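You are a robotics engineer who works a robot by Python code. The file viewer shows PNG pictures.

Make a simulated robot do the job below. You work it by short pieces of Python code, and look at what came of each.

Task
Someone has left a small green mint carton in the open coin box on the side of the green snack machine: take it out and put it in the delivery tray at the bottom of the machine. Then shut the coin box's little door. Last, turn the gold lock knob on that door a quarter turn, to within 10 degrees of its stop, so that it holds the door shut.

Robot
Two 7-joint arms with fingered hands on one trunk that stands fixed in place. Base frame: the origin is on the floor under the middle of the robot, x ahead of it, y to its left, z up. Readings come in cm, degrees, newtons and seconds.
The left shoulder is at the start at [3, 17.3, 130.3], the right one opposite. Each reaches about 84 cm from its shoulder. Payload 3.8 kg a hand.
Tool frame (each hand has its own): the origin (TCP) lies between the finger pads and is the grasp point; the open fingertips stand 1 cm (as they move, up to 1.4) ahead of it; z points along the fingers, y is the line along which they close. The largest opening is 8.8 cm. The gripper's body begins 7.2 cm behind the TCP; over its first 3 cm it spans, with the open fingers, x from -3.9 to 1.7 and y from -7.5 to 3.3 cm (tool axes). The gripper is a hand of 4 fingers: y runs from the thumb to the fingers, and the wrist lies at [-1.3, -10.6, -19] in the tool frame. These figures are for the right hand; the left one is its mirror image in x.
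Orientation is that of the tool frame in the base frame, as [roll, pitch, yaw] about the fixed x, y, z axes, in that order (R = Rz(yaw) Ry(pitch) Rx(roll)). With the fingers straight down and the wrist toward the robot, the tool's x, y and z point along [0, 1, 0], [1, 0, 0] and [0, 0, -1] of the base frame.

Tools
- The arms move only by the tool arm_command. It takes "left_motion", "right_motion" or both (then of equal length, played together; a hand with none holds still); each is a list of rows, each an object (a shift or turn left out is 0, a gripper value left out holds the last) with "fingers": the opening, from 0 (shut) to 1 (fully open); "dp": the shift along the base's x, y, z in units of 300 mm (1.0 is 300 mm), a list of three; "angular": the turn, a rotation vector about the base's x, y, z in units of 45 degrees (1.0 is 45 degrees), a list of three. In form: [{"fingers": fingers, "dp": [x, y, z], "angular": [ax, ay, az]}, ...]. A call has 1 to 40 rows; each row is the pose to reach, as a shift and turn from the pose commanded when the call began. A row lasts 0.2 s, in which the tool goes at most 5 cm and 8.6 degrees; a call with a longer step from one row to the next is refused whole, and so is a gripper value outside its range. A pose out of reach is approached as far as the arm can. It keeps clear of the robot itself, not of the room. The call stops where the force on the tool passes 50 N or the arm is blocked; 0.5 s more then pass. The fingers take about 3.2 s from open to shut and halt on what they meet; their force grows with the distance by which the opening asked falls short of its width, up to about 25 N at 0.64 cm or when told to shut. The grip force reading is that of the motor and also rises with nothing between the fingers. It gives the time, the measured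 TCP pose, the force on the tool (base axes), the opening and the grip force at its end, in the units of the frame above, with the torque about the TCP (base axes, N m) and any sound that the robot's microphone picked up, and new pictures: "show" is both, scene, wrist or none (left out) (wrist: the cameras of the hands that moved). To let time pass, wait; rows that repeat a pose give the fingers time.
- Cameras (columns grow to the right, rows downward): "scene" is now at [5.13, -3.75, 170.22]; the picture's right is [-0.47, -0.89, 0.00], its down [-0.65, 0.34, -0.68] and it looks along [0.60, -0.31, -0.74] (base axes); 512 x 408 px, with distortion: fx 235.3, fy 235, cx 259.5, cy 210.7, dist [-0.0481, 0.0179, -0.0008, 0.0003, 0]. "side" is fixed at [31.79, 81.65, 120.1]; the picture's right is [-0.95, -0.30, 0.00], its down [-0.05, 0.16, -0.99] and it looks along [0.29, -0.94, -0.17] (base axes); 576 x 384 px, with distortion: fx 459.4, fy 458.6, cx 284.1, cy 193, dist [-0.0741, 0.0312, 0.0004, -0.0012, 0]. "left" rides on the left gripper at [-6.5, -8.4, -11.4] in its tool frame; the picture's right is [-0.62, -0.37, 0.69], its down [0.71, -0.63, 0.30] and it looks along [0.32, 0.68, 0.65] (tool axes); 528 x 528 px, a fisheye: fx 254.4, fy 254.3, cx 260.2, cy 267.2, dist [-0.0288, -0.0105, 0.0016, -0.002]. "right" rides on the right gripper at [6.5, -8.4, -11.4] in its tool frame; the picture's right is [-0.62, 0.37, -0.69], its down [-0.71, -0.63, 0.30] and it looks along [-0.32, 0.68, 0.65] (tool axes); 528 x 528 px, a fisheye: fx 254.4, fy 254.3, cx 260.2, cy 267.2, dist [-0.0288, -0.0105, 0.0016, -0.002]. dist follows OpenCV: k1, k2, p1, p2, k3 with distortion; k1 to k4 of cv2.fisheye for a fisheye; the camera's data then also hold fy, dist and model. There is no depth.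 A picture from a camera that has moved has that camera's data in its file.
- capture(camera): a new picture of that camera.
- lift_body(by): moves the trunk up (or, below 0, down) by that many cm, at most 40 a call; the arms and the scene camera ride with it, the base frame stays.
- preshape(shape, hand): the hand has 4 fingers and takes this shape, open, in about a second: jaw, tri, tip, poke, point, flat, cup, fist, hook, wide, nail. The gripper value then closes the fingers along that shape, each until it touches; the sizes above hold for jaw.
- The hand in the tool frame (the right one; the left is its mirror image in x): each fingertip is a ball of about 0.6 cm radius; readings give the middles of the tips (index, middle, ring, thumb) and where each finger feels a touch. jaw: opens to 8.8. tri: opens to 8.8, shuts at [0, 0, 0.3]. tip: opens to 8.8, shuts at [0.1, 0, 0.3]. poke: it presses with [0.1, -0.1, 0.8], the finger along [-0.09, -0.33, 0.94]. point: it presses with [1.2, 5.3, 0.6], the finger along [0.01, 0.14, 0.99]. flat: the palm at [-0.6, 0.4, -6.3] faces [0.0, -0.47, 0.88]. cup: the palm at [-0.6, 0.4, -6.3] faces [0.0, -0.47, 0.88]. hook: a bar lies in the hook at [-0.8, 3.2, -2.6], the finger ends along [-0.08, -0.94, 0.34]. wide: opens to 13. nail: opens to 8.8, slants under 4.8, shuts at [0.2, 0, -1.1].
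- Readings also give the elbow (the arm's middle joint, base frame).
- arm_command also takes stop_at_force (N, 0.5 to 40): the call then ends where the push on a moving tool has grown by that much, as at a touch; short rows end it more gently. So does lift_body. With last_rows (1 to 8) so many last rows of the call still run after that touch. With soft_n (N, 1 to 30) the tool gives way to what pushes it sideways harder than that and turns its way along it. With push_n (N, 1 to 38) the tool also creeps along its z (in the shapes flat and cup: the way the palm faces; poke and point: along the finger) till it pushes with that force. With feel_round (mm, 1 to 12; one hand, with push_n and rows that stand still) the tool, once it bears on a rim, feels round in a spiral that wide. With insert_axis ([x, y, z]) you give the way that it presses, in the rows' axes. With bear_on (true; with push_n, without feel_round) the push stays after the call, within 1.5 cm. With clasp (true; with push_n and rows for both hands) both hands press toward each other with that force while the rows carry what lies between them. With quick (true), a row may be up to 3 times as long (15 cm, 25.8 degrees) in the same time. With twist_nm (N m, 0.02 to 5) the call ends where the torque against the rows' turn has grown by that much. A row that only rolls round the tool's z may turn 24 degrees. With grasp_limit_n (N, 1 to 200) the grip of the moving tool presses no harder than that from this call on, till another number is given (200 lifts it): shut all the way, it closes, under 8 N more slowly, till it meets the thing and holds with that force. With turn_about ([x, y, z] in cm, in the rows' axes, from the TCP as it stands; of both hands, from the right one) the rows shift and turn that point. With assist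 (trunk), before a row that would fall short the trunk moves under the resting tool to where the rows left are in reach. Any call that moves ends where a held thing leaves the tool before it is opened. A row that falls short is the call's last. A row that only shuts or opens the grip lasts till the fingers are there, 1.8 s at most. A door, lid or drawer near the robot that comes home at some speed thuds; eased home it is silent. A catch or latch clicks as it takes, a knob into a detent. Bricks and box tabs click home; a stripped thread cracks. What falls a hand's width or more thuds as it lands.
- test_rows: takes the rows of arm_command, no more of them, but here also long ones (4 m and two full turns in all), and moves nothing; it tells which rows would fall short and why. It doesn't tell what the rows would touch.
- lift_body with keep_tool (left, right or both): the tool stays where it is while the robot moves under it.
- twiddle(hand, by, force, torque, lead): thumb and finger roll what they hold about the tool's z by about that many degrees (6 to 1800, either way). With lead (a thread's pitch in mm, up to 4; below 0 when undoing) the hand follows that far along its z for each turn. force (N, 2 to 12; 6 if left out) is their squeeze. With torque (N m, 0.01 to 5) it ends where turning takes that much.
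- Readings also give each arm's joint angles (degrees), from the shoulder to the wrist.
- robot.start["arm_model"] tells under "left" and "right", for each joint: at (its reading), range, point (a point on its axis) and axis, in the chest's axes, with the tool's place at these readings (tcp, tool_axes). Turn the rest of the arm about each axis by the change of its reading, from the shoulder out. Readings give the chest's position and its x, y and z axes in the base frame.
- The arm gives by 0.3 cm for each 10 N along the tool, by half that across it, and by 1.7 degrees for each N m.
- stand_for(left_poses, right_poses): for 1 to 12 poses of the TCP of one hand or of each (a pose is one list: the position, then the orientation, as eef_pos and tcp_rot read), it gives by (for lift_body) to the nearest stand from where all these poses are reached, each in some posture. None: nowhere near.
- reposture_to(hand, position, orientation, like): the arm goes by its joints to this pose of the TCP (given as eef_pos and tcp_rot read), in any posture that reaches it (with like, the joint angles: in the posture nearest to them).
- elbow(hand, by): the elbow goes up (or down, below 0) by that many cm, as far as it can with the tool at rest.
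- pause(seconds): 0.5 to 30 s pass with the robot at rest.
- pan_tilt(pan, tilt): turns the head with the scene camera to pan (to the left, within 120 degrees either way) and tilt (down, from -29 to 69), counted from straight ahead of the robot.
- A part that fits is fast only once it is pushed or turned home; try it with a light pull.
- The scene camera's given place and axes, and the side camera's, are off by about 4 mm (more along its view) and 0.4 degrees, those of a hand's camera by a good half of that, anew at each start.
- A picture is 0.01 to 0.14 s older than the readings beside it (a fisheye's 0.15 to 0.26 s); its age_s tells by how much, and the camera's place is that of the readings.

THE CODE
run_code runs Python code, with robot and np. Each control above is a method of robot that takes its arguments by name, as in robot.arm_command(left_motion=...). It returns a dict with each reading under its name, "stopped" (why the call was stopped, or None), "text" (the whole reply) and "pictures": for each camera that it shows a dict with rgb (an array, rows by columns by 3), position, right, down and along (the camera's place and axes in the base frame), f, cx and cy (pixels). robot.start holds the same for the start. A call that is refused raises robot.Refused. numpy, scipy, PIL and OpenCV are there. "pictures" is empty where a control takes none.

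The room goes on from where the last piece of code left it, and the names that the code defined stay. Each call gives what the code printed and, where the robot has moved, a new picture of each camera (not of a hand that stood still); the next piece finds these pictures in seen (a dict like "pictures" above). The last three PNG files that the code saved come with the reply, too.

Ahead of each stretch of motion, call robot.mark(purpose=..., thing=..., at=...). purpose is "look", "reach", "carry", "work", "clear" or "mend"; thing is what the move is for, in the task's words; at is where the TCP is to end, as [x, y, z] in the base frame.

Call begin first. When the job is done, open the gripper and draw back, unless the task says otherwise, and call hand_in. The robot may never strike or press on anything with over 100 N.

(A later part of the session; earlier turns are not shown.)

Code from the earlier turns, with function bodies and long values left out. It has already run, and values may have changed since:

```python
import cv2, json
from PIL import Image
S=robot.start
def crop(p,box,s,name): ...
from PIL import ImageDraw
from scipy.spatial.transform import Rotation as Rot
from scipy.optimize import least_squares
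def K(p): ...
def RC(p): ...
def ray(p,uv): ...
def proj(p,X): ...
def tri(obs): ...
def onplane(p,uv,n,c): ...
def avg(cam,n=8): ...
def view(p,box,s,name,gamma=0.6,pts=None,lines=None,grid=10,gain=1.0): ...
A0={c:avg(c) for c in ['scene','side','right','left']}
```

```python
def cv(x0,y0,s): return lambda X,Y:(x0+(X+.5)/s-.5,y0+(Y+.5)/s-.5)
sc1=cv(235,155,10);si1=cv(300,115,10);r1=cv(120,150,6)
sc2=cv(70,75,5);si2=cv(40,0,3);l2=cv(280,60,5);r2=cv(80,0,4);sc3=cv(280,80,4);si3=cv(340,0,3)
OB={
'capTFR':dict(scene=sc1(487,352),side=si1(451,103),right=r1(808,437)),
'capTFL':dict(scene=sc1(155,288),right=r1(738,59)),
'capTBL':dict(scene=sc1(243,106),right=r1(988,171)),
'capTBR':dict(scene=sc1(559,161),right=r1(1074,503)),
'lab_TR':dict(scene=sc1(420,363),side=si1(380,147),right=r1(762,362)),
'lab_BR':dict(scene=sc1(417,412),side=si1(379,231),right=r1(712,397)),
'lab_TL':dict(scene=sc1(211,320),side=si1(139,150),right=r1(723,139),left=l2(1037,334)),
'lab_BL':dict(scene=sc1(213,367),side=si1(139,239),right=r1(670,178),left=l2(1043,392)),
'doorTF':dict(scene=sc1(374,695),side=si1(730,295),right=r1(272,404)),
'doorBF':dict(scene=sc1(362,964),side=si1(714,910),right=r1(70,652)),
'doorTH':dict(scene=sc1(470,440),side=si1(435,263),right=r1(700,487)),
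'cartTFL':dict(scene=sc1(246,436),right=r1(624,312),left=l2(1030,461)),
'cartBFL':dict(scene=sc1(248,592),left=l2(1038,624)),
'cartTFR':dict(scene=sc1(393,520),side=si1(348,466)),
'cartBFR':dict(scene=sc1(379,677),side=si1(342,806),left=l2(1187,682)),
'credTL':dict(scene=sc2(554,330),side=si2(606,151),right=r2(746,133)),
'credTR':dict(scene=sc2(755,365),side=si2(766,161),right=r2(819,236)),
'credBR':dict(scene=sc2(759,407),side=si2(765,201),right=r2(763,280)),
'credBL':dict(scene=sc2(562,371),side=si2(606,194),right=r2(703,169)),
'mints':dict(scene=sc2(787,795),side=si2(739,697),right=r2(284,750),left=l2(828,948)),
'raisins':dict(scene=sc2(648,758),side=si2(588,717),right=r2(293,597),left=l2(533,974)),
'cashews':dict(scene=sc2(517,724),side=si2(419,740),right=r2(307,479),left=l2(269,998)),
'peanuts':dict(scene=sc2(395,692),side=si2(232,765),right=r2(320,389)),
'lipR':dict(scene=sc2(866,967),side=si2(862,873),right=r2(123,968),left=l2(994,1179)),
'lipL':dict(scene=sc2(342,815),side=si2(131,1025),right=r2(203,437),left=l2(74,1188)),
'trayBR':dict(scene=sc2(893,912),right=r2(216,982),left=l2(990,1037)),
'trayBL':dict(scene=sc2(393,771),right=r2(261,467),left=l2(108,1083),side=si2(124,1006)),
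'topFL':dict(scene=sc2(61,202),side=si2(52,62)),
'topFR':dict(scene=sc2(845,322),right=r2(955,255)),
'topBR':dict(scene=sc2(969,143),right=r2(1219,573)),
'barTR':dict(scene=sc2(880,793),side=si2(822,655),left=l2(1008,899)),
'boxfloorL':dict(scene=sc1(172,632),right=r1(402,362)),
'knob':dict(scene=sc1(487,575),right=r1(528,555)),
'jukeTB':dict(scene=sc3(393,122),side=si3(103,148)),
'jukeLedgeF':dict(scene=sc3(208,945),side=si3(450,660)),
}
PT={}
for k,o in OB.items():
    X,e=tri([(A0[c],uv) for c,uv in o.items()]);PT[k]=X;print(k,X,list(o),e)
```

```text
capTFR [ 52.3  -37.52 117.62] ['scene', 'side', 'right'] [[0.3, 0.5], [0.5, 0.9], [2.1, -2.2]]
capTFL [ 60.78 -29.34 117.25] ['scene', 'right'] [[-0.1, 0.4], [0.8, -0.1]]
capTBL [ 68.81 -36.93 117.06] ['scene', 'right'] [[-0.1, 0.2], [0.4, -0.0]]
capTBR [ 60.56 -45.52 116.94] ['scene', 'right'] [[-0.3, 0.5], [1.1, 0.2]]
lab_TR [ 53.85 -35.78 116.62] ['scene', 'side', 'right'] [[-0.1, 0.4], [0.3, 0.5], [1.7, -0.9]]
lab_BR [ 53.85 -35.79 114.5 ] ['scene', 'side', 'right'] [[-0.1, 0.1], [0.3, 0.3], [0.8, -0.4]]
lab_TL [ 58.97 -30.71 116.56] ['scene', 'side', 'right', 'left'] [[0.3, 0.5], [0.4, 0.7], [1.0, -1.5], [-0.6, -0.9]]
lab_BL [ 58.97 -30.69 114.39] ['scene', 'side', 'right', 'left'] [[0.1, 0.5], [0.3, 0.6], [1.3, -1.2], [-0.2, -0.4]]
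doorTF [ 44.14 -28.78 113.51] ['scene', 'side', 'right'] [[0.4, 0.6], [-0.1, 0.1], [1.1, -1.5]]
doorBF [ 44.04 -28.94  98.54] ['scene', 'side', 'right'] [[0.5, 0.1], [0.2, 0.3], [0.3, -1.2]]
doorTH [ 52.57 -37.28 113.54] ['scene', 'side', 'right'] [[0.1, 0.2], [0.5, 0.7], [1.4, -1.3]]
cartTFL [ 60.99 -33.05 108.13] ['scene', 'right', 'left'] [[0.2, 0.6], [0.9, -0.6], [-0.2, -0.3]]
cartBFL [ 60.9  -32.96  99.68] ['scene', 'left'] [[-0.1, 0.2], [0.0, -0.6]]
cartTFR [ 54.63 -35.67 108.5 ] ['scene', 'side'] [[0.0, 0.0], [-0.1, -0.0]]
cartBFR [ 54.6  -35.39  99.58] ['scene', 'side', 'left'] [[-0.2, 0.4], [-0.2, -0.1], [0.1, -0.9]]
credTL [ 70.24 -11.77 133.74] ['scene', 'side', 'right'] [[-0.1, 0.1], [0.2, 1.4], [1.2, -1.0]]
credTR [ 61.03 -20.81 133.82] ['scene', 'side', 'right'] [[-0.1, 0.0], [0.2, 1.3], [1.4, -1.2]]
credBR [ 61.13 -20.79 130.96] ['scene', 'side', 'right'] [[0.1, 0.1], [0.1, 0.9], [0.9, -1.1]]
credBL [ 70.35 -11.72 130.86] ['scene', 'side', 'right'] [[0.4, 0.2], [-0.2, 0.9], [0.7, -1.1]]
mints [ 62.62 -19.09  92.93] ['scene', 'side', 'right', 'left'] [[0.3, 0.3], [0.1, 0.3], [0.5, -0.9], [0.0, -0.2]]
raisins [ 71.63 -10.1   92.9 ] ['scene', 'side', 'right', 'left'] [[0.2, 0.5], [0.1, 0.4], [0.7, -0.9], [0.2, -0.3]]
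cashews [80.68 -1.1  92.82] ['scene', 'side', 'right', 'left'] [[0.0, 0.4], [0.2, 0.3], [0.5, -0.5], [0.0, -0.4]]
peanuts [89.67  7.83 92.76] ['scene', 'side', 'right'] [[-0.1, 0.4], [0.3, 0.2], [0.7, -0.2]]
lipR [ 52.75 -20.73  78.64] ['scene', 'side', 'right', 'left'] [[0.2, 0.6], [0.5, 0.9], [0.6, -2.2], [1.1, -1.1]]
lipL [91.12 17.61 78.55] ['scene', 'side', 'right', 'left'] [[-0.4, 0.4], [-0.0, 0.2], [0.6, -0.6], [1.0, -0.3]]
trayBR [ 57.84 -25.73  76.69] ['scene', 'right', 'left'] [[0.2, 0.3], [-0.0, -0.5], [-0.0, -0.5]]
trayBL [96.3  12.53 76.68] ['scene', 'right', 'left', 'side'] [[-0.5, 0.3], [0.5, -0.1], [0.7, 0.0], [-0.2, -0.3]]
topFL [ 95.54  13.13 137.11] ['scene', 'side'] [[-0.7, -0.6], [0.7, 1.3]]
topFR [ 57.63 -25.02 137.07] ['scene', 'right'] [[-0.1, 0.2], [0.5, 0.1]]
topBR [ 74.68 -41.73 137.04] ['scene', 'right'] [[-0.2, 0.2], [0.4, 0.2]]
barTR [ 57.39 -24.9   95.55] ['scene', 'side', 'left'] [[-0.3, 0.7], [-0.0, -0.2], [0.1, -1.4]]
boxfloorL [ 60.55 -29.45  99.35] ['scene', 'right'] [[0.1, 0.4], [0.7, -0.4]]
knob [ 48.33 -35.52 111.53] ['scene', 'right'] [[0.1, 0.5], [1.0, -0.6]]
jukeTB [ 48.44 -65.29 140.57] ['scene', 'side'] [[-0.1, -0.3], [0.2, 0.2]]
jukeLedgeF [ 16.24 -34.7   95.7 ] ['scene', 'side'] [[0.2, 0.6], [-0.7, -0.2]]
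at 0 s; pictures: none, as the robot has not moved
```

```python
cams=['scene','side','right','left']
def adj(p,x):
    q=dict(p);R=Rot.from_rotvec(np.radians(x[3:])).as_matrix()  # in camera frame
    M=R@RC(p);q['right'],q['down'],q['along']=M;q['position']=np.array(p['position'])+RC(p).T@x[:3];return q
keys=list(OB)
def res(x):
    C={c:adj(A0[c],x[6*i:6*i+6]) for i,c in enumerate(cams)}
    r=[]
    for i,c in enumerate(cams):
        s=1 if i<2 else .6
        r+=list(x[6*i:6*i+3]/(np.array([.25,.25,.4])*s))+list(x[6*i+3:6*i+6]/(.25*s))
    for j,k in enumerate(keys):
        X=x[24+3*j:27+3*j]
        for c,uv in OB[k].items(): r+=list((proj(C[c],X)[0]-uv)/.35)
    return np.array(r)
x0=np.r_[np.zeros(24),np.concatenate([PT[k] for k in keys])]
sol=least_squares(res,x0,loss='soft_l1')
CX={c:sol.x[6*i:6*i+6] for i,c in enumerate(cams)};print(CX)
B0={c:adj(A0[c],CX[c]) for c in cams}
s2=np.sqrt(.5)
M=np.array([[s2,s2,0],[-s2,s2,0],[0,0,1]])  # columns: u (into wall), v (left), z
toM=lambda X:np.array(X)@M
toB=lambda X:np.array(X)@M.T
for j,k in enumerate(keys):
    PT[k]=sol.x[24+3*j:27+3*j];print(k,toM(PT[k]))
print('shoulders',toM([3,17.3,130]),toM([3,-17.3,130]),'hands',toM(S['left_eef_pos']),toM(S['right_eef_pos']))
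```

```text
{'scene': array([ 0.19,  0.13, -0.26,  0.11,  0.1 , -0.06]), 'side': array([-0.12, -0.03,  0.2 ,  0.19, -0.06, -0.11]), 'right': array([ 0.04, -0.04, -0.1 , -0.03, -0.03, -0.02]), 'left': array([ 0.03,  0.03,  0.18,  0.06, -0.15,  0.12])}
capTFR [ 63.6   10.42 117.24]
capTFL [ 63.39  22.03 117.47]
capTBL [ 74.24  22.26 117.39]
capTBR [ 74.06  10.35 117.46]
lab_TR [ 63.39  12.84 116.34]
lab_BR [ 63.45  12.84 114.27]
lab_TL [ 63.47  20.   116.31]
lab_BL [ 63.47  20.04 114.15]
doorTF [ 51.58  10.91 113.18]
doorBF [51.66 10.69 98.17]
doorTH [ 63.6   10.83 113.23]
cartTFL [ 66.48  19.79 108.03]
cartBFL [66.59 19.74 99.17]
cartTFR [ 63.88  13.35 108.07]
cartBFR [63.76 13.52 99.13]
credTL [ 57.93  41.33 133.62]
credTR [ 57.84  28.42 133.68]
credBR [ 57.92  28.5  130.84]
credBL [ 58.02  41.38 130.74]
mints [57.8  30.82 92.68]
raisins [57.76 43.56 92.7 ]
cashews [57.76 56.32 92.67]
peanuts [57.72 69.01 92.68]
lipR [51.85 22.81 78.5 ]
lipL [51.84 76.9  78.5 ]
trayBR [59.04 22.69 76.63]
trayBL [59.14 76.97 76.53]
topFL [ 58.13  76.78 136.99]
topFR [ 58.17  22.81 137.17]
topBR [ 81.71  23.   137.17]
barTR [58.14 22.99 95.14]
boxfloorL [63.5  21.97 99.34]
knob [ 59.06   8.97 111.65]
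jukeTB [ 80.84 -12.28 140.13]
jukeLedgeF [ 35.98 -13.21  95.19]
shoulders [-10.11  14.35 130.  ] [ 14.35 -10.11 130.  ] hands [ 40.38  38.78 128.63] [ 49.39  -3.61 127.72]
at 0 s; pictures: none, as the robot has not moved
```

```python
def rpy(a): return Rot.from_euler('xyz',a,degrees=True).as_matrix()
def ortho(p,O,ex,ey,xr,yr,s,name,gamma=.6,gain=1,step=2,lines=None):
    xs=np.arange(xr[0],xr[1],1/s);ys=np.arange(yr[0],yr[1],1/s)
    gx,gy=np.meshgrid(xs,ys)
    X=np.array(O)+gx.reshape(-1,1)*np.array(ex)+gy.reshape(-1,1)*np.array(ey)
    uv=proj(p,X).astype(np.float32).reshape(gx.shape+(2,))
    a=(np.clip(gain*np.array(p['rgb'],float)/255,0,1)**gamma*255).astype(np.float32)
    o=cv2.remap(a,uv[...,0],uv[...,1],cv2.INTER_CUBIC)
    im=Image.fromarray(np.clip(o,0,255).astype(np.uint8));d=ImageDraw.Draw(im,'RGBA')
    for x in np.arange(np.ceil(xr[0]/step)*step,xr[1],step):
        X_=(x-xr[0])*s;d.line([X_,0,X_,im.height],fill=(0,255,255,60));d.text((X_+2,2),'%g'%x,fill='yellow')
    for y in np.arange(np.ceil(yr[0]/step)*step,yr[1],step):
        Y_=(y-yr[0])*s;d.line([0,Y_,im.width,Y_],fill=(0,255,255,60));d.text((2,Y_+2),'%g'%y,fill='yellow')
    im.save(name)
RL=rpy(S['left_tcp_rot']);print(RL)
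ortho(B0['side'],S['left_eef_pos'],RL[:,1],RL[:,2],(-14,9),(-14,3),45,'a.png')
ortho(B0['side'],S['right_eef_pos'],RL[:,1],RL[:,2],(-20,9),(-24,3),36,'b.png')
U=M[:,0];V=M[:,1];Z=np.array([0,0,1.])
ortho(B0['scene'],[0,0,108.05],-V,-U,(-25,-6),(-76,-58),50,'c.png',step=1)
```

```text
[[ 0.  1. -0.]
 [ 1. -0.  0.]
 [ 0. -0. -1.]]
at 0 s; pictures: a.png, b.png, c.png
```

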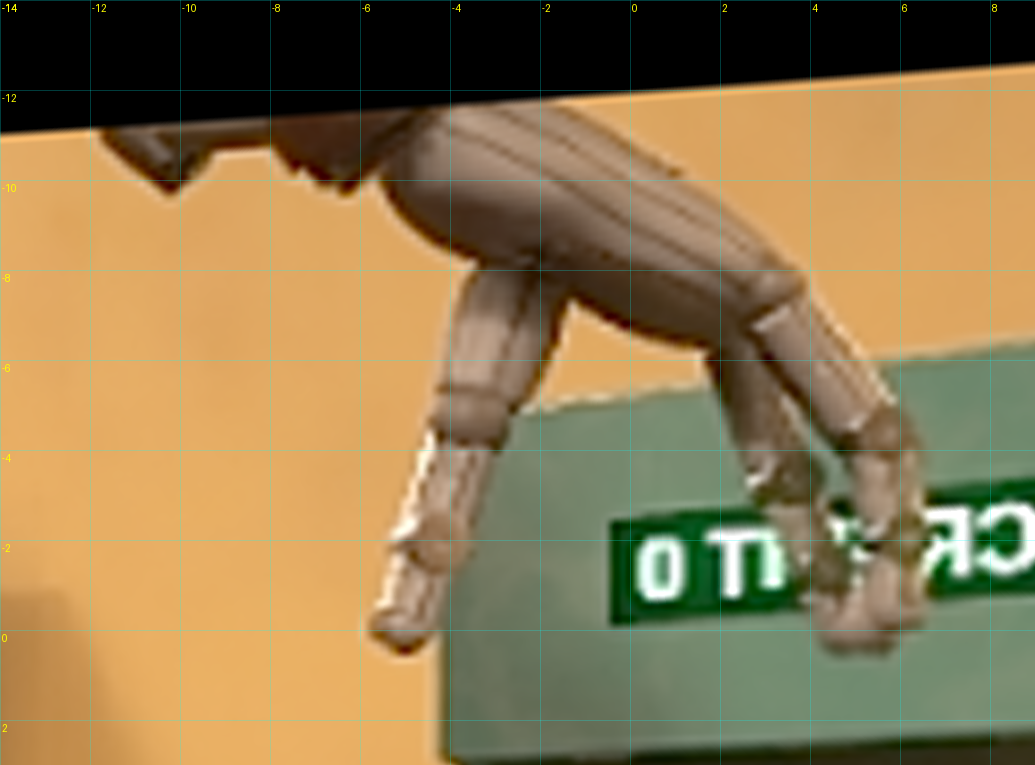

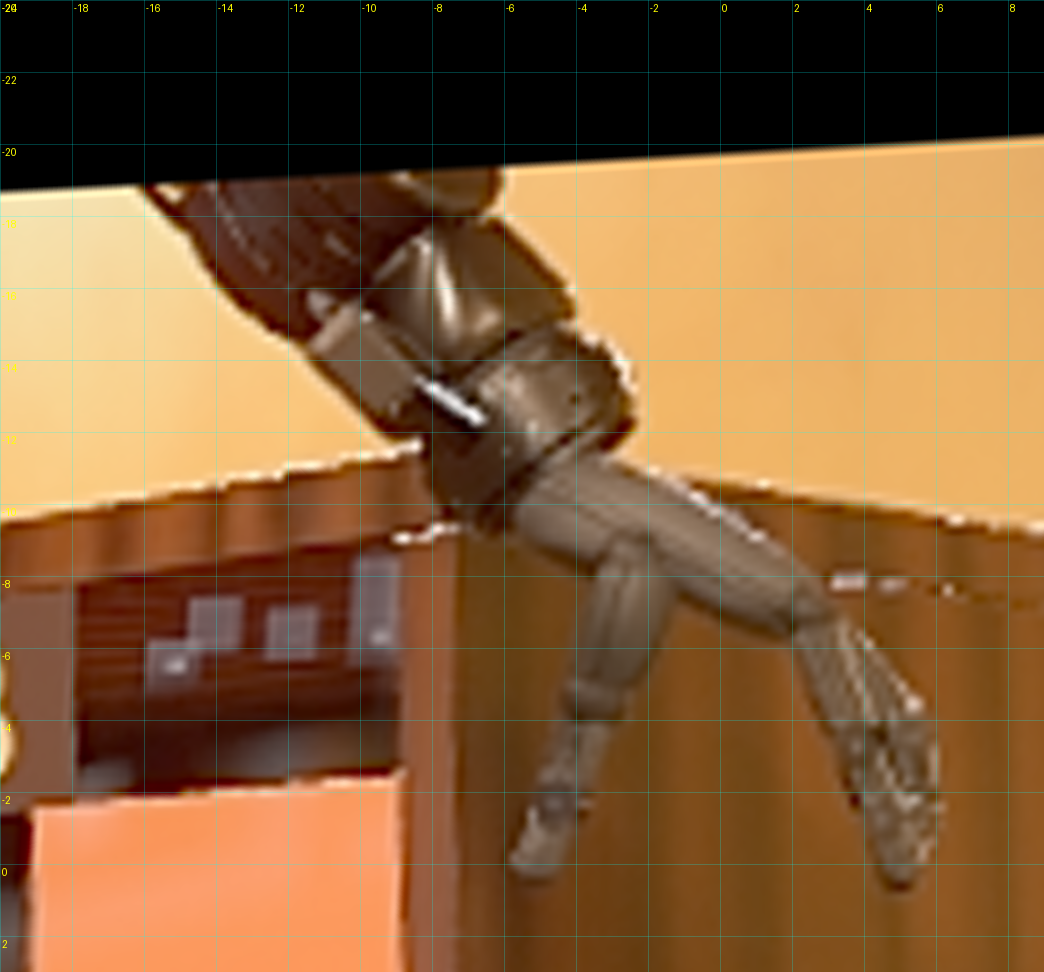

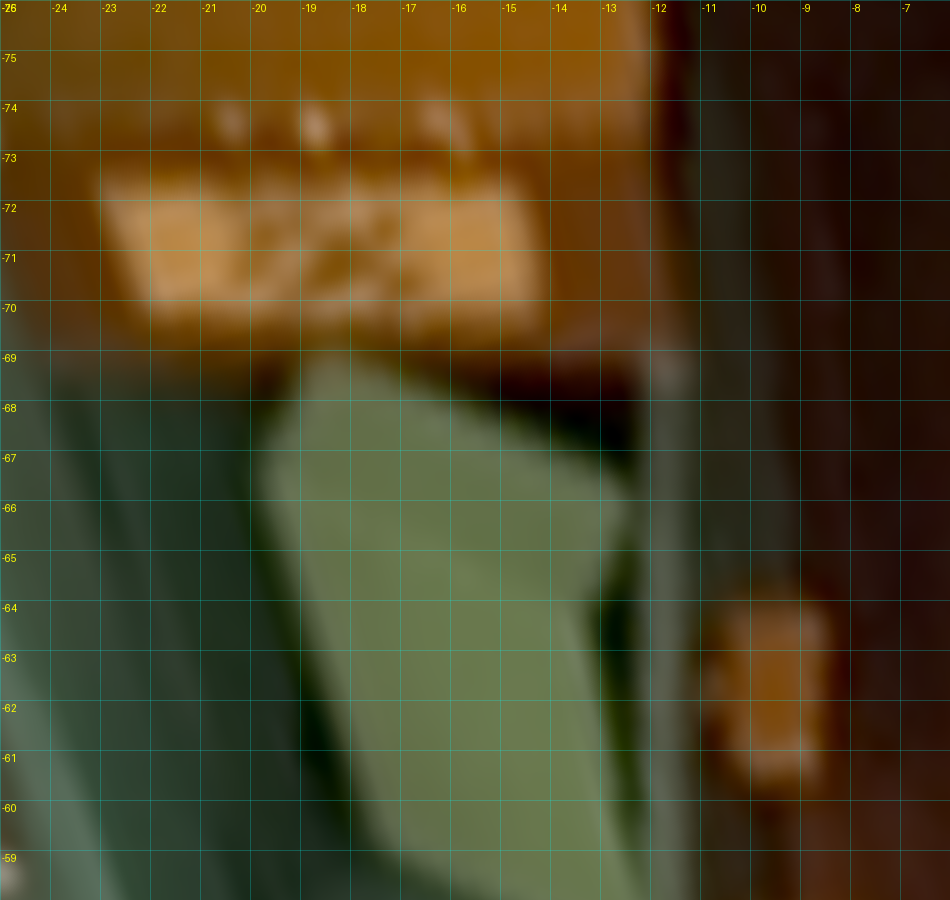

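```python
for c,n in [('scene','a.png'),('right','b.png'),('left','c.png')]:
    ortho(B0[c],toB([63.5,0,0]),-V,-Z,(-25,-7),(-119,-96),40,n,step=1,gain=2.5)
```

```text
at 0 s; pictures: a.png, b.png, c.png
```

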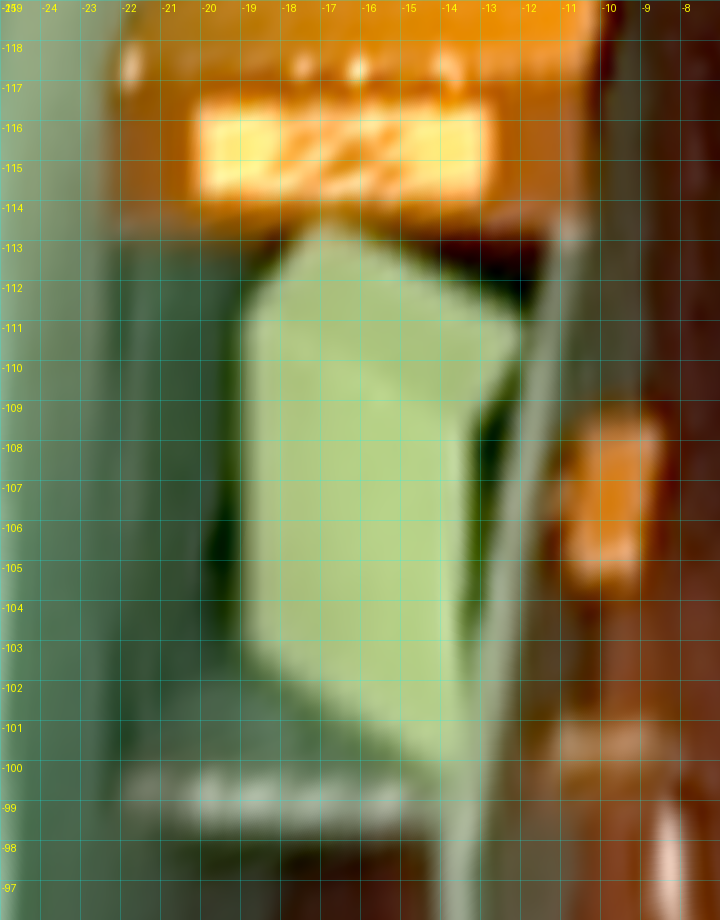

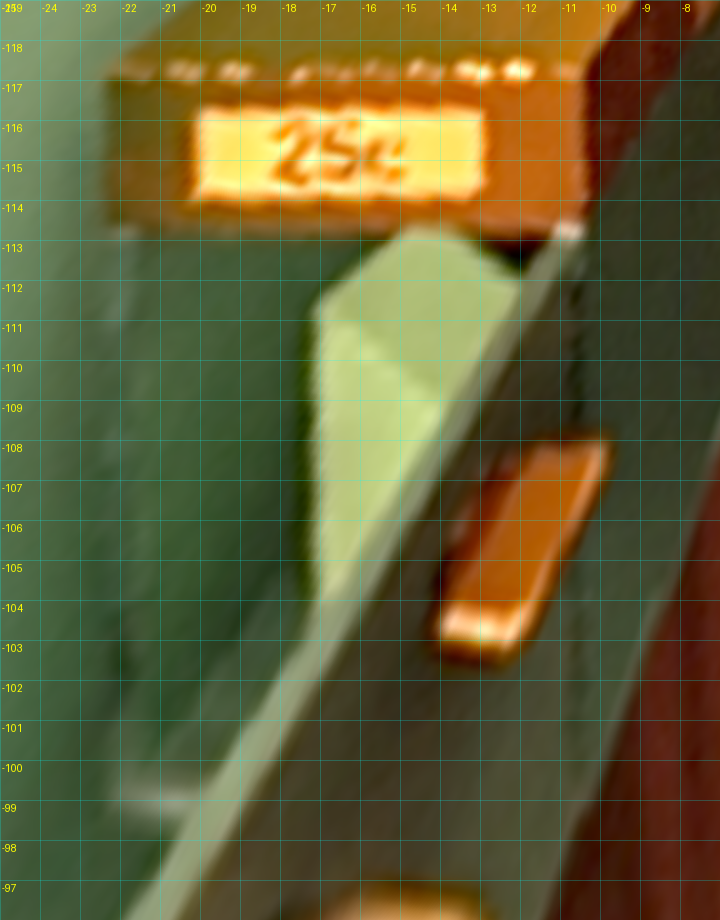

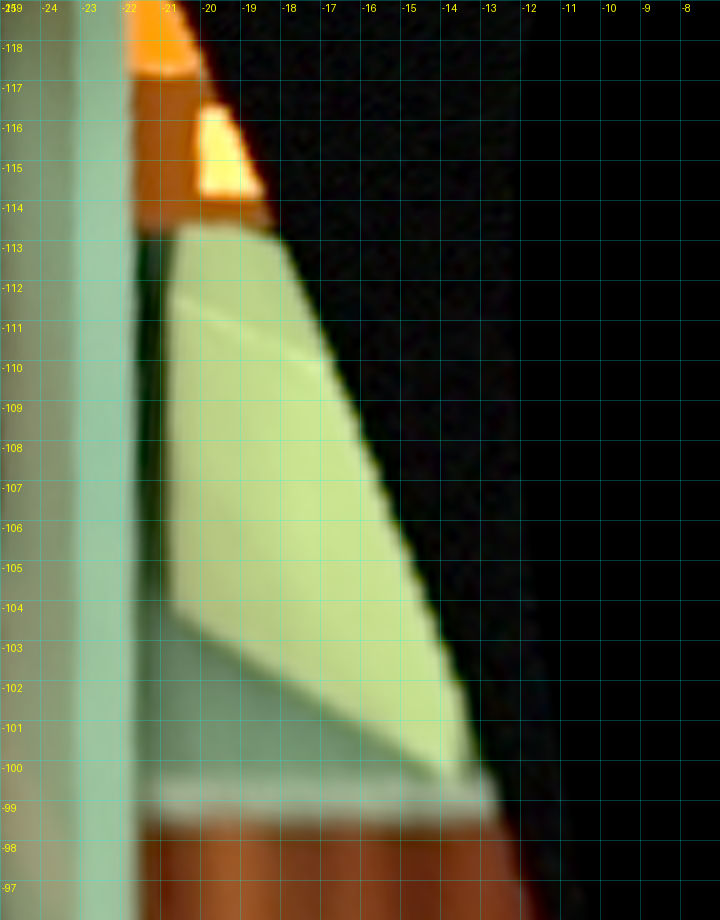

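```python
ortho(B0['side'],toB([63.5,0,0]),-V,-Z,(-25,-7),(-119,-96),40,'a.png',step=1,gain=1.5)
ortho(B0['right'],toB([0,10.45,0]),-U,-Z,(-66,-49),(-116,-96),45,'b.png',step=1,gain=3)
ortho(B0['right'],[0,0,111.6],-V,-U,(-14,-4),(-66,-49),55,'c.png',step=1,gain=3)
```

```text
at 0 s; pictures: a.png, b.png, c.png
```

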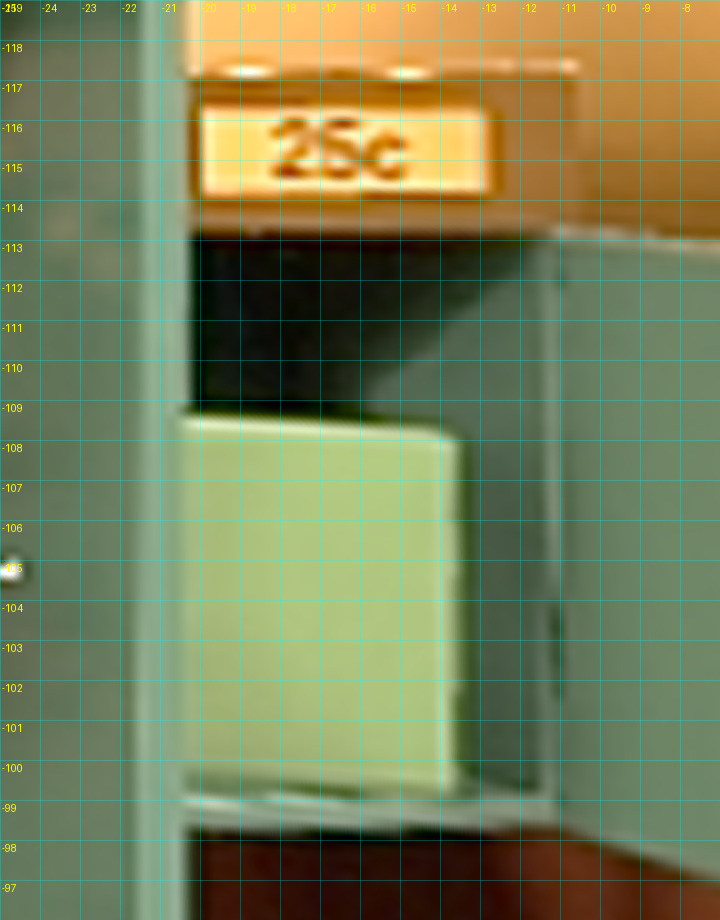

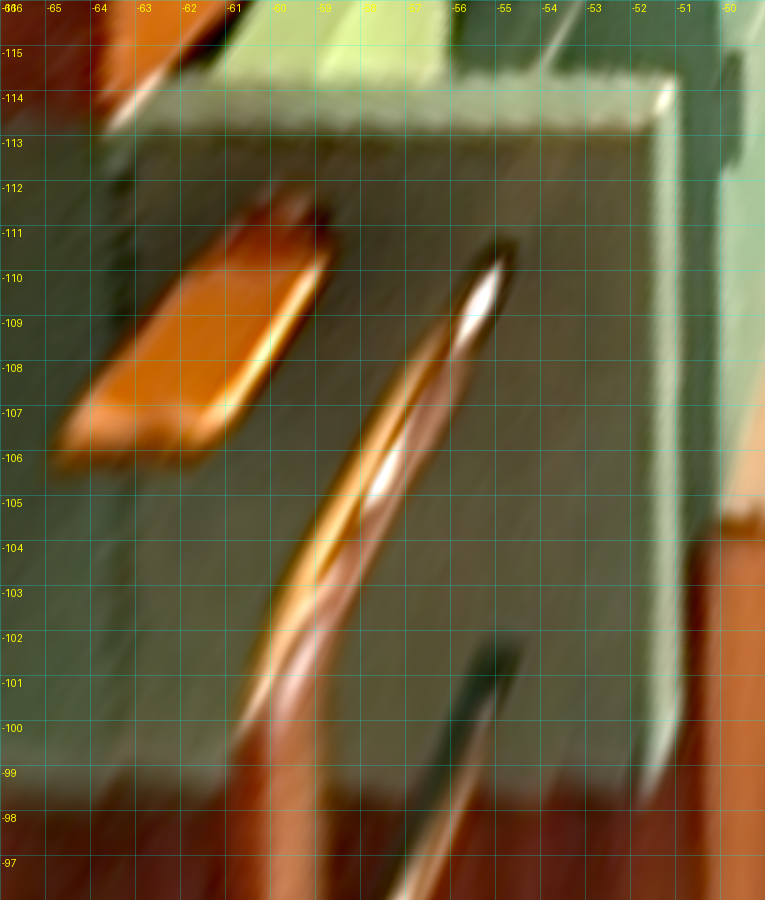

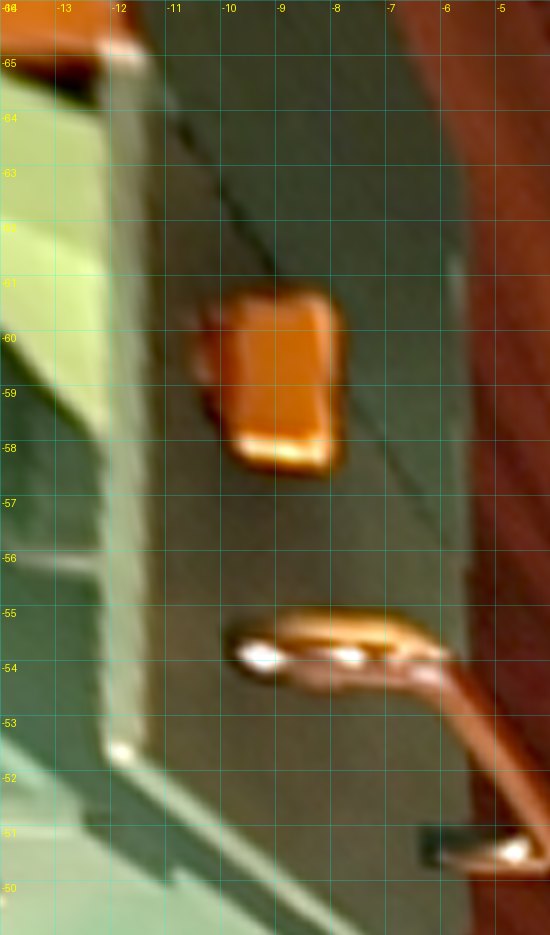

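```python
print('floor back R',toM(onplane(B0['side'],si2(748,838),V,24.1)),'front R',toM(onplane(B0['side'],si2(803,870),V,24.1)))
print('floor L scene',toM(onplane(B0['scene'],sc2(400,769),V,75.6)),toM(onplane(B0['scene'],sc2(440,729),V,75.6)))
print('bar bottom',toM(onplane(B0['side'],si2(821,713),V,22.85)),'wall front',toM(onplane(B0['side'],si2(818,450),V,22.85)), 'header bottom',toM(onplane(B0['side'],si2(824,250),V,22.85)))
print('juke top front',toM(onplane(B0['side'],si3(362,130),V,-12.5)),toM(onplane(B0['side'],si3(336,632),V,-12.8)),toM(onplane(B0['side'],si3(440,1000),V,-12.8)))
def Rtool(yaw,pitch,roll=0,thumb='right'):
    # yaw: to the right of u; pitch: down about the closing axis; in machine frame -> base
    a=np.radians(yaw);p=np.radians(pitch)
    h=np.array([np.cos(a),-np.sin(a),0]);l=np.array([np.sin(a),np.cos(a),0])
    z=h*np.cos(p)-Z*np.sin(p);y=l if thumb=='right' else -l
    R=np.c_[np.cross(y,z),y,z]@Rot.from_euler('z',roll,degrees=True).as_matrix()
    return M@R
eul=lambda R:Rot.from_matrix(R).as_euler('xyz',degrees=True)
AM=S['arm_model']
def fk(hand,q,chest=None):
    m=AM[hand];R=np.eye(3);t=np.zeros(3);pts=[]
    for i in range(7):
        p=np.array(m['point'][i]);a=np.array(m['axis'][i]);a/=np.linalg.norm(a)
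        pts.append(R@p+t)
        Ri=Rot.from_rotvec(a*np.radians(q[i]-m['at'][i])).as_matrix()
        t=R@(p-Ri@p)+t;R=R@Ri
    c=np.array(S['chest position'] if chest is None else chest)
    return R@np.array(m['tcp'])+t+c,R@np.array(m['tool_axes']).T,np.array(pts)+c
def ik(hand,p,R,q0,chest=None,w=.01):
    rg=np.array(AM[hand]['range']);q0=np.array(q0,float)
    def f(q):
        a,b,_=fk(hand,q,chest);return np.r_[a-p,np.degrees(Rot.from_matrix(b@R.T).as_rotvec())*.5,w*(q-q0)]
    s=least_squares(f,np.clip(q0,rg[:,0]+1,rg[:,1]-1),bounds=(rg[:,0],rg[:,1]));return s.x,np.linalg.norm(s.fun[:6])
for hand,pm,R in [('left',[66.5,16.2,106],Rtool(18,25)),('left',[56,16.2,106],Rtool(18,25)),('left',[56,35,83.6],Rtool(0,25)),('left',[56,35,83.6],Rtool(18,25)),('right',[66.5,16.2,106],Rtool(5,10,0,'left')),('right',[56,32,83.6],Rtool(0,10,0,'left'))]:
    q,e=ik(hand,toB(pm),R,S[hand+'_joint angles']);pts=fk(hand,q)[2]
    print(hand,pm,q,round(e,2),'elbow',toM(pts[3]),'wrist',toM(pts[5]))
    print('  ',robot.stand_for(**{hand+'_poses':[list(toB(pm))+list(eul(R))]})['text'])
```

```text
floor back R [68.73 24.1  76.22] front R [59.03 24.1  76.56]
floor L scene [59.04 75.6  77.49] [65.56 75.6  76.39]
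bar bottom [58.47 22.85 90.17] wall front [ 59.29  22.85 111.7 ] header bottom [ 58.6   22.85 127.35]
juke top front [ 47.31 -12.5  137.74] [ 47.5  -12.8   95.41] [ 33.81 -12.8   66.74]
left [66.5, 16.2, 106] [-48.3   97.64 -14.54  50.96  48.91 -30.94  39.95] 0.08 elbow [ 22.31  12.6  130.81] wrist [ 46.31  11.66 112.89]
   by: -10.0
left [56, 16.2, 106] [-54.97  84.33 -17.17  89.19  32.21 -48.17  65.9 ] 0.04 elbow [ 20.97  10.89 138.89] wrist [ 35.88  11.63 112.91]
   by: 0.0
left [56, 35, 83.6] [-16.03 118.    -0.5   38.15  23.76 -45.28  43.08] 2.38 elbow [ 17.48  23.29 115.55] wrist [36.86 24.74 92.74]
   by: -30.0
left [56, 35, 83.6] [ -8.81 118.    -1.12  34.7   -8.89 -35.64  59.06] 1.48 elbow [ 15.78  26.02 114.41] wrist [35.1  30.25 91.89]
   by: -30.0
right [66.5, 16.2, 106] [  6.94  81.53   3.07  65.65  74.11 -97.63  49.78] 0.06 elbow [ 40.01   9.87 130.07] wrist [ 48.58  28.36 108.1 ]
   by: -20.0
right [56, 32, 83.6] [ -4.6  118.     1.01  27.91  78.57 -88.35  45.3 ] 8.62 elbow [ 27.45  14.66 113.77] wrist [34.61 35.14 93.1 ]
   by: -30.0
at 0 s; pictures: scene, side
```

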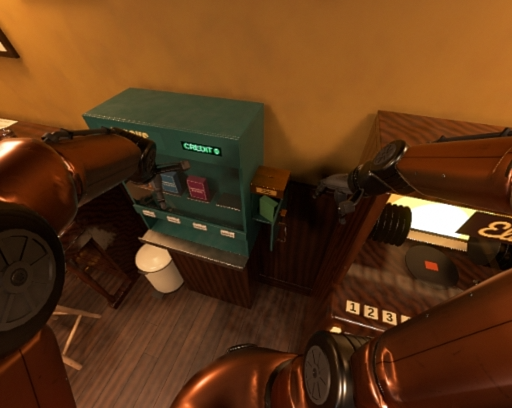

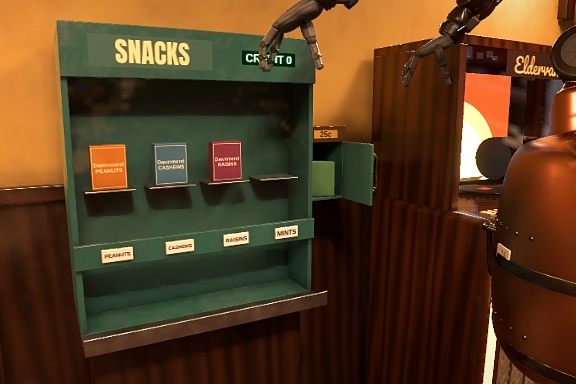

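```python
def Rknob(ang):
    # tool z along u; ang=0: y up (thumb below); positive = clockwise seen from the front
    R=np.c_[np.cross(Z,[1,0,0]),Z,[1,0,0]]@Rot.from_euler('z',ang,degrees=True).as_matrix();return M@R
for dz in [-15,-22,-28]:
    ch=np.array(S['chest position'])+[0,0,dz];print(dz)
    for hand,L in [('left',[([58,16.2,106],Rtool(18,30)),([66.5,16.2,106],Rtool(18,30)),([52,30,100],Rtool(10,30)),([56,35,83.6],Rtool(0,30)),([61,14.5,111],Rknob(0)),([61,14.5,111],Rknob(-90)),([61,14.5,111],Rknob(0)),([61,14.5,111],Rknob(90))]),
                   ('right',[(toM(S['right_eef_pos']),rpy(S['right_tcp_rot'])),([50,5,110],M@Rot.from_euler('y',45,degrees=True).as_matrix()@M.T@Rknob(0)),([61,14.5,111],Rknob(0)),([61,14.5,111],Rknob(45)),([61,14.5,111],Rknob(90)),([61,14.5,111],Rknob(0)),([61,14.5,111],Rknob(-45)),([61,14.5,111],Rknob(-90))])]:
        q=S[hand+'_joint angles']
        for pm,R in L:
            q,e=ik(hand,toB(pm),R,q,ch);pts=fk(hand,q,ch)[2]
            print(' ',hand,pm,q.round(),round(e,2),'elbow',toM(pts[3]).round(),'wrist',toM(pts[5]).round())
```

```text
-15
  left [58, 16.2, 106] [-73.  72. -39.  91.  39. -19.  68.] 0.04 elbow [ 16.   5. 132.] wrist [ 38.  11. 114.]
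  left [66.5, 16.2, 106] [-72.  92. -60.  61.  45.   3.  80.] 0.06 elbow [ 19.   3. 123.] wrist [ 47.  11. 114.]
  left [52, 30, 100] [-64.  74. -44. 102.  18. -31.  92.] 0.03 elbow [ 18.   9. 130.] wrist [ 33.  23. 108.]
  left [56, 35, 83.6] [-52. 104. -46.  69.  50. -26.  78.] 0.05 elbow [ 22.  12. 113.] wrist [39. 24. 92.]
  left [61, 14.5, 111] [-76. 115. -75.  73.  55. -69.  41.] 0.01 elbow [ 19.   0. 111.] wrist [ 42.  16. 100.]
  left [61, 14.5, 111] [-79.  87. -43.  75.  79. -41.  64.] 0.01 elbow [ 17.  -1. 125.] wrist [ 42.   4. 110.]
  left [61, 14.5, 111] [-76. 115. -75.  73.  55. -70.  41.] 0.01 elbow [ 19.   0. 111.] wrist [ 42.  16. 100.]
  left [61, 14.5, 111] [ -67.  118. -105.   76.   11.  -87.    5.] 0.01 elbow [ 20.   4. 110.] wrist [ 42.  25. 112.]
  right [ 49.39  -3.61 127.72] [ 34. -22.   5. 108.   6.  53. -37.] 0.02 elbow [ 14. -19. 146.] wrist [ 43. -12. 147.]
  right [50, 5, 110] [110. -68.  96. 147.  37. -37.  27.] 3.83 elbow [  9.  15. 136.] wrist [ 31.   8. 117.]
  right [61, 14.5, 111] [129. -84. 113. 124.  70. -75.  18.] 5.46 elbow [ 16.  21. 125.] wrist [ 38.  15. 105.]
  right [61, 14.5, 111] [129. -84. 113. 112.  99. -64.  35.] 3.68 elbow [ 16.  21. 125.] wrist [ 39.  21. 106.]
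  right [61, 14.5, 111] [129. -84. 107. 102. 128. -48.  45.] 0.52 elbow [ 16.  21. 125.] wrist [ 42.  25. 110.]
  right [61, 14.5, 111] [129. -84. 113. 124.  70. -75.  18.] 5.46 elbow [ 16.  21. 125.] wrist [ 38.  15. 105.]
  right [61, 14.5, 111] [129. -84. 104. 134.  37. -79.  -3.] 5.2 elbow [ 16.  21. 125.] wrist [ 38.   9. 108.]
  right [61, 14.5, 111] [129. -84.  91. 136.   1. -74. -26.] 2.88 elbow [ 16.  20. 126.] wrist [ 40.   6. 114.]
-22
  left [58, 16.2, 106] [-80.  69. -50.  90.  31.  -8.  79.] 0.04 elbow [ 13.   2. 128.] wrist [ 38.  11. 114.]
  left [66.5, 16.2, 106] [-72.  85. -60.  59.  33.  10.  88.] 0.04 elbow [ 18.   4. 120.] wrist [ 47.  11. 114.]
  left [52, 30, 100] [-68.  66. -49. 103.  14. -24.  92.] 0.03 elbow [ 15.   9. 128.] wrist [ 33.  23. 108.]
  left [56, 35, 83.6] [-59.  98. -53.  78.  40. -20.  91.] 0.03 elbow [ 22.   9. 111.] wrist [39. 24. 92.]
  left [61, 14.5, 111] [-80. 113. -83.  78.  53. -62.  49.] 0.02 elbow [ 18.  -1. 106.] wrist [ 42.  16. 100.]
  left [61, 14.5, 111] [-83.  81. -50.  76.  86. -34.  56.] 0.02 elbow [ 15.  -1. 121.] wrist [ 42.   4. 110.]
  left [61, 14.5, 111] [-79. 110. -80.  78.  51. -64.  47.] 0.01 elbow [ 18.  -1. 107.] wrist [ 42.  16. 100.]
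  left [61, 14.5, 111] [ -64.  118. -120.   76.   14.  -87.   18.] 0.01 elbow [ 21.   6. 104.] wrist [ 42.  25. 112.]
  right [ 49.39  -3.61 127.72] [ 34. -20.   8.  93.   4.  65. -32.] 0.03 elbow [ 15. -19. 139.] wrist [ 43. -12. 147.]
  right [50, 5, 110] [ 96. -56.  79. 147.  36. -30.  10.] 2.5 elbow [  6.   7. 134.] wrist [ 31.   6. 117.]
  right [61, 14.5, 111] [129. -84. 104. 123.  65. -72.  20.] 1.99 elbow [ 16.  21. 118.] wrist [ 40.  14. 102.]
  right [61, 14.5, 111] [129. -84. 105. 109.  98. -61.  31.] 0.29 elbow [ 16.  21. 118.] wrist [ 42.  21. 103.]
  right [61, 14.5, 111] [128. -70. 110. 102. 117. -57.  43.] 0.0 elbow [ 18.  17. 125.] wrist [ 42.  25. 110.]
  right [61, 14.5, 111] [129. -84. 104. 123.  66. -72.  20.] 1.99 elbow [ 16.  21. 118.] wrist [ 40.  14. 102.]
  right [61, 14.5, 111] [129. -84.  94. 133.  29. -78.   3.] 2.3 elbow [ 16.  20. 119.] wrist [ 40.   8. 106.]
  right [61, 14.5, 111] [129. -70.  85. 133. -12. -75. -31.] 0.14 elbow [ 18.  17. 126.] wrist [ 42.   4. 112.]
-28
  left [58, 16.2, 106] [-83.  65. -55.  86.  22.   1.  87.] 0.04 elbow [ 11.   2. 123.] wrist [ 38.  11. 114.]
  left [66.5, 16.2, 106] [-71.  79. -59.  54.  23.  16.  94.] 0.03 elbow [ 18.   5. 116.] wrist [ 47.  11. 114.]
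  left [52, 30, 100] [-72.  60. -53. 102.  10. -16.  92.] 0.03 elbow [ 13.   8. 125.] wrist [ 33.  23. 108.]
  left [56, 35, 83.6] [-63.  91. -56.  83.  31. -17.  97.] 0.02 elbow [ 21.   8. 109.] wrist [39. 24. 92.]
  left [61, 14.5, 111] [-81. 108. -88.  80.  48. -58.  54.] 0.02 elbow [ 18.  -2. 103.] wrist [ 42.  16. 100.]
  left [61, 14.5, 111] [-83.  75. -50.  75.  90. -32.  46.] 0.04 elbow [ 14.  -0. 119.] wrist [ 42.   4. 110.]
  left [61, 14.5, 111] [-80. 101. -79.  80.  42. -63.  47.] 0.02 elbow [ 18.  -1. 106.] wrist [ 42.  16. 100.]
  left [61, 14.5, 111] [ -65.  109. -119.   73.    6.  -87.   19.] 0.01 elbow [ 21.   6. 103.] wrist [ 42.  25. 112.]
  right [ 49.39  -3.61 127.72] [ 33. -16.  11.  78.   1.  77. -28.] 0.04 elbow [ 17. -19. 133.] wrist [ 43. -12. 147.]
  right [50, 5, 110] [ 83. -54.  65. 147.  34. -25.   1.] 0.14 elbow [  3.   2. 130.] wrist [ 29.   4. 116.]
  right [61, 14.5, 111] [128. -84.  95. 122.  60. -67.  22.] 0.03 elbow [ 16.  20. 113.] wrist [ 42.  13. 100.]
  right [61, 14.5, 111] [127. -72. 106. 110.  90. -66.  26.] 0.01 elbow [ 17.  18. 118.] wrist [ 42.  21. 103.]
  right [61, 14.5, 111] [127. -59. 112. 100. 111. -64.  38.] 0.01 elbow [ 18.  14. 124.] wrist [ 42.  25. 110.]
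  right [61, 14.5, 111] [128. -81.  97. 122.  60. -70.  20.] 0.02 elbow [ 16.  20. 114.] wrist [ 42.  13. 100.]
  right [61, 14.5, 111] [129. -76.  88. 132.  20. -79.   1.] 0.19 elbow [ 18.  18. 117.] wrist [ 42.   6. 105.]
  right [61, 14.5, 111] [129. -83.  68. 130. -21. -75.  -8.] 0.02 elbow [ 17.  20. 115.] wrist [ 42.   4. 112.]
at 0 s; pictures: none, as the robot has not moved
```

```python
robot.mark(purpose='reach',thing='small green mint carton',at=[55.97,-1.13,106.6])
r=robot.lift_body(by=-22,keep_tool='right');print(r['text'])
if not r['stopped']:
    r=robot.preshape(shape='tip',hand='left');print(r['text'])
```

```text
time: 3.6
left_eef_pos: [55.94, -1.2, 106.85]
left_tcp_rot: [-180.0, 0.0, 90.0]
left_wrist_force: [0.2, 0.2, 0.4]
left_torque: [-0.02, -0.04, -0.02]
left_grip_width: 8.74
left_grasp_force: 0.0
left_shape: jaw
left_fingertips: [[-0.53, 4.87, 0.11], [0.83, 5.01, 0.3], [2.3, 4.99, -0.04], [-0.01, -4.99, 0.1]]
left_joint angles: [-49.1, 38.5, -31.8, 89.6, -24.4, 31.6, 39.3]
left_elbow: [19.17, 10.56, 135.58]
right_eef_pos: [32.39, -37.47, 127.76]
right_tcp_rot: [-179.9, 0.0, 90.0]
right_wrist_force: [0.2, -0.2, 0.6]
right_torque: [0.02, 0.02, -0.01]
right_grip_width: 8.78
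right_grasp_force: 0.1
right_shape: jaw
right_fingertips: [[0.5, 4.85, 0.21], [-0.86, 5.0, 0.31], [-2.34, 4.96, -0.01], [0.02, -5.02, 0.13]]
right_joint angles: [34.8, -20.0, 8.8, 93.0, 3.9, 65.4, -32.4]
right_elbow: [-3.11, -23.47, 139.31]
trunk travel left (down, up): [-9.0, 50.0]
chest position: [0.06, -0.02, 108.13]
chest axes: [[1.0, 0.0, -0.0003], [0.0, 1.0, 0.0002], [0.0003, -0.0002, 1.0]]
head pan, tilt: [-27.7, 47.4]
time: 4.5
left_eef_pos: [56.03, -1.27, 106.77]
left_tcp_rot: [-180.0, 0.0, 90.0]
left_wrist_force: [-0.2, 0.1, -0.9]
left_torque: [0.03, 0.01, 0.02]
left_grip_width: 8.81
left_grasp_force: 0.0
left_shape: tip
left_fingertips: [[-0.13, 4.94, 0.15], [0.72, -0.38, -3.77], [2.12, -0.59, -4.35], [-0.01, -4.99, 0.1]]
left_joint angles: [-49.1, 38.6, -31.8, 89.7, -24.4, 31.4, 39.4]
left_elbow: [19.34, 10.65, 135.64]
right_eef_pos: [32.39, -37.48, 127.74]
right_tcp_rot: [-180.0, 0.0, 90.0]
right_wrist_force: [0.9, -0.2, -0.2]
right_torque: [-0.01, -0.01, -0.03]
right_grip_width: 8.78
right_grasp_force: 0.0
right_shape: jaw
right_fingertips: [[0.5, 4.85, 0.21], [-0.86, 5.0, 0.31], [-2.34, 4.96, -0.01], [0.02, -5.02, 0.13]]
right_joint angles: [34.8, -20.0, 8.7, 93.2, 4.0, 65.2, -32.5]
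right_elbow: [-3.28, -23.73, 139.48]
trunk travel left (down, up): [-9.0, 50.0]
chest position: [0.05, -0.01, 108.17]
chest axes: [[1.0, 0.0, -0.0002], [0.0, 1.0, 0.0001], [0.0002, -0.0001, 1.0]]
head pan, tilt: [-27.7, 47.4]
at 5 s; pictures: scene, left, side
```

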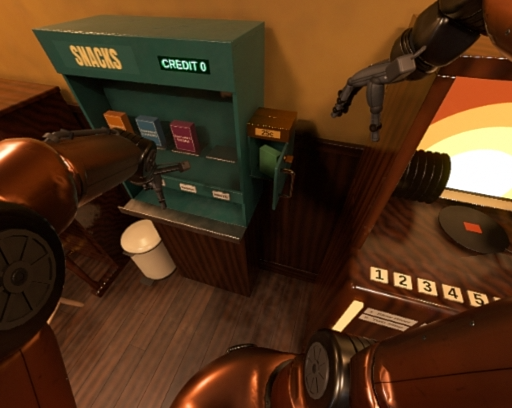

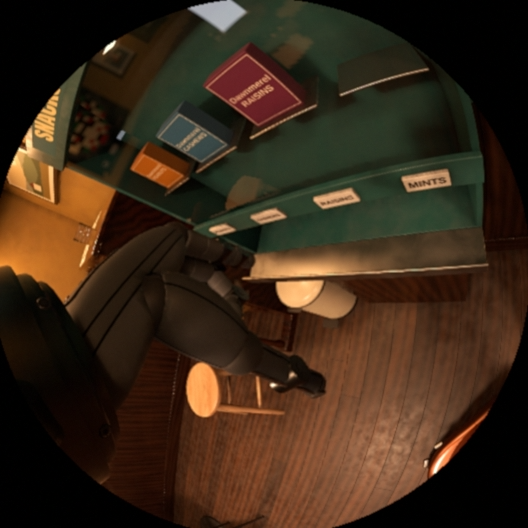

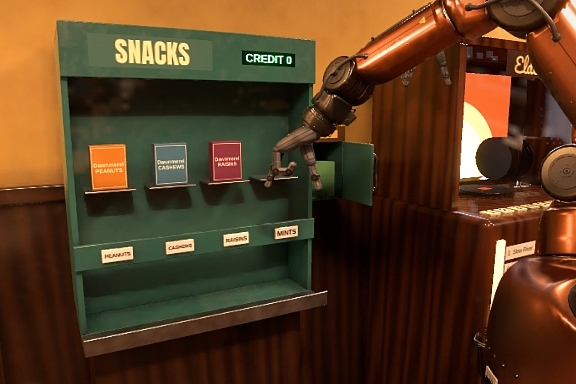

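```python
A1={c:avg(c) for c in ['scene','side','left']}
B1={c:adj(A1[c],CX[c]) for c in A1}
st=r
ortho(B1['side'],st['left_eef_pos'],RL[:,1],RL[:,2],(-20,8),(-26,3),36,'a.png',gain=1.5)
view(B1['scene'],(240,100,310,215),9,'b.png')
view(B1['scene'],(90,120,210,220),8,'c.png',pts=[st['left_eef_pos']+RL@np.array(t) for t in st['left_fingertips']+[[-6.5,-8.4,-11.4]]])
```

```text
at 5 s; pictures: a.png, b.png, c.png
```

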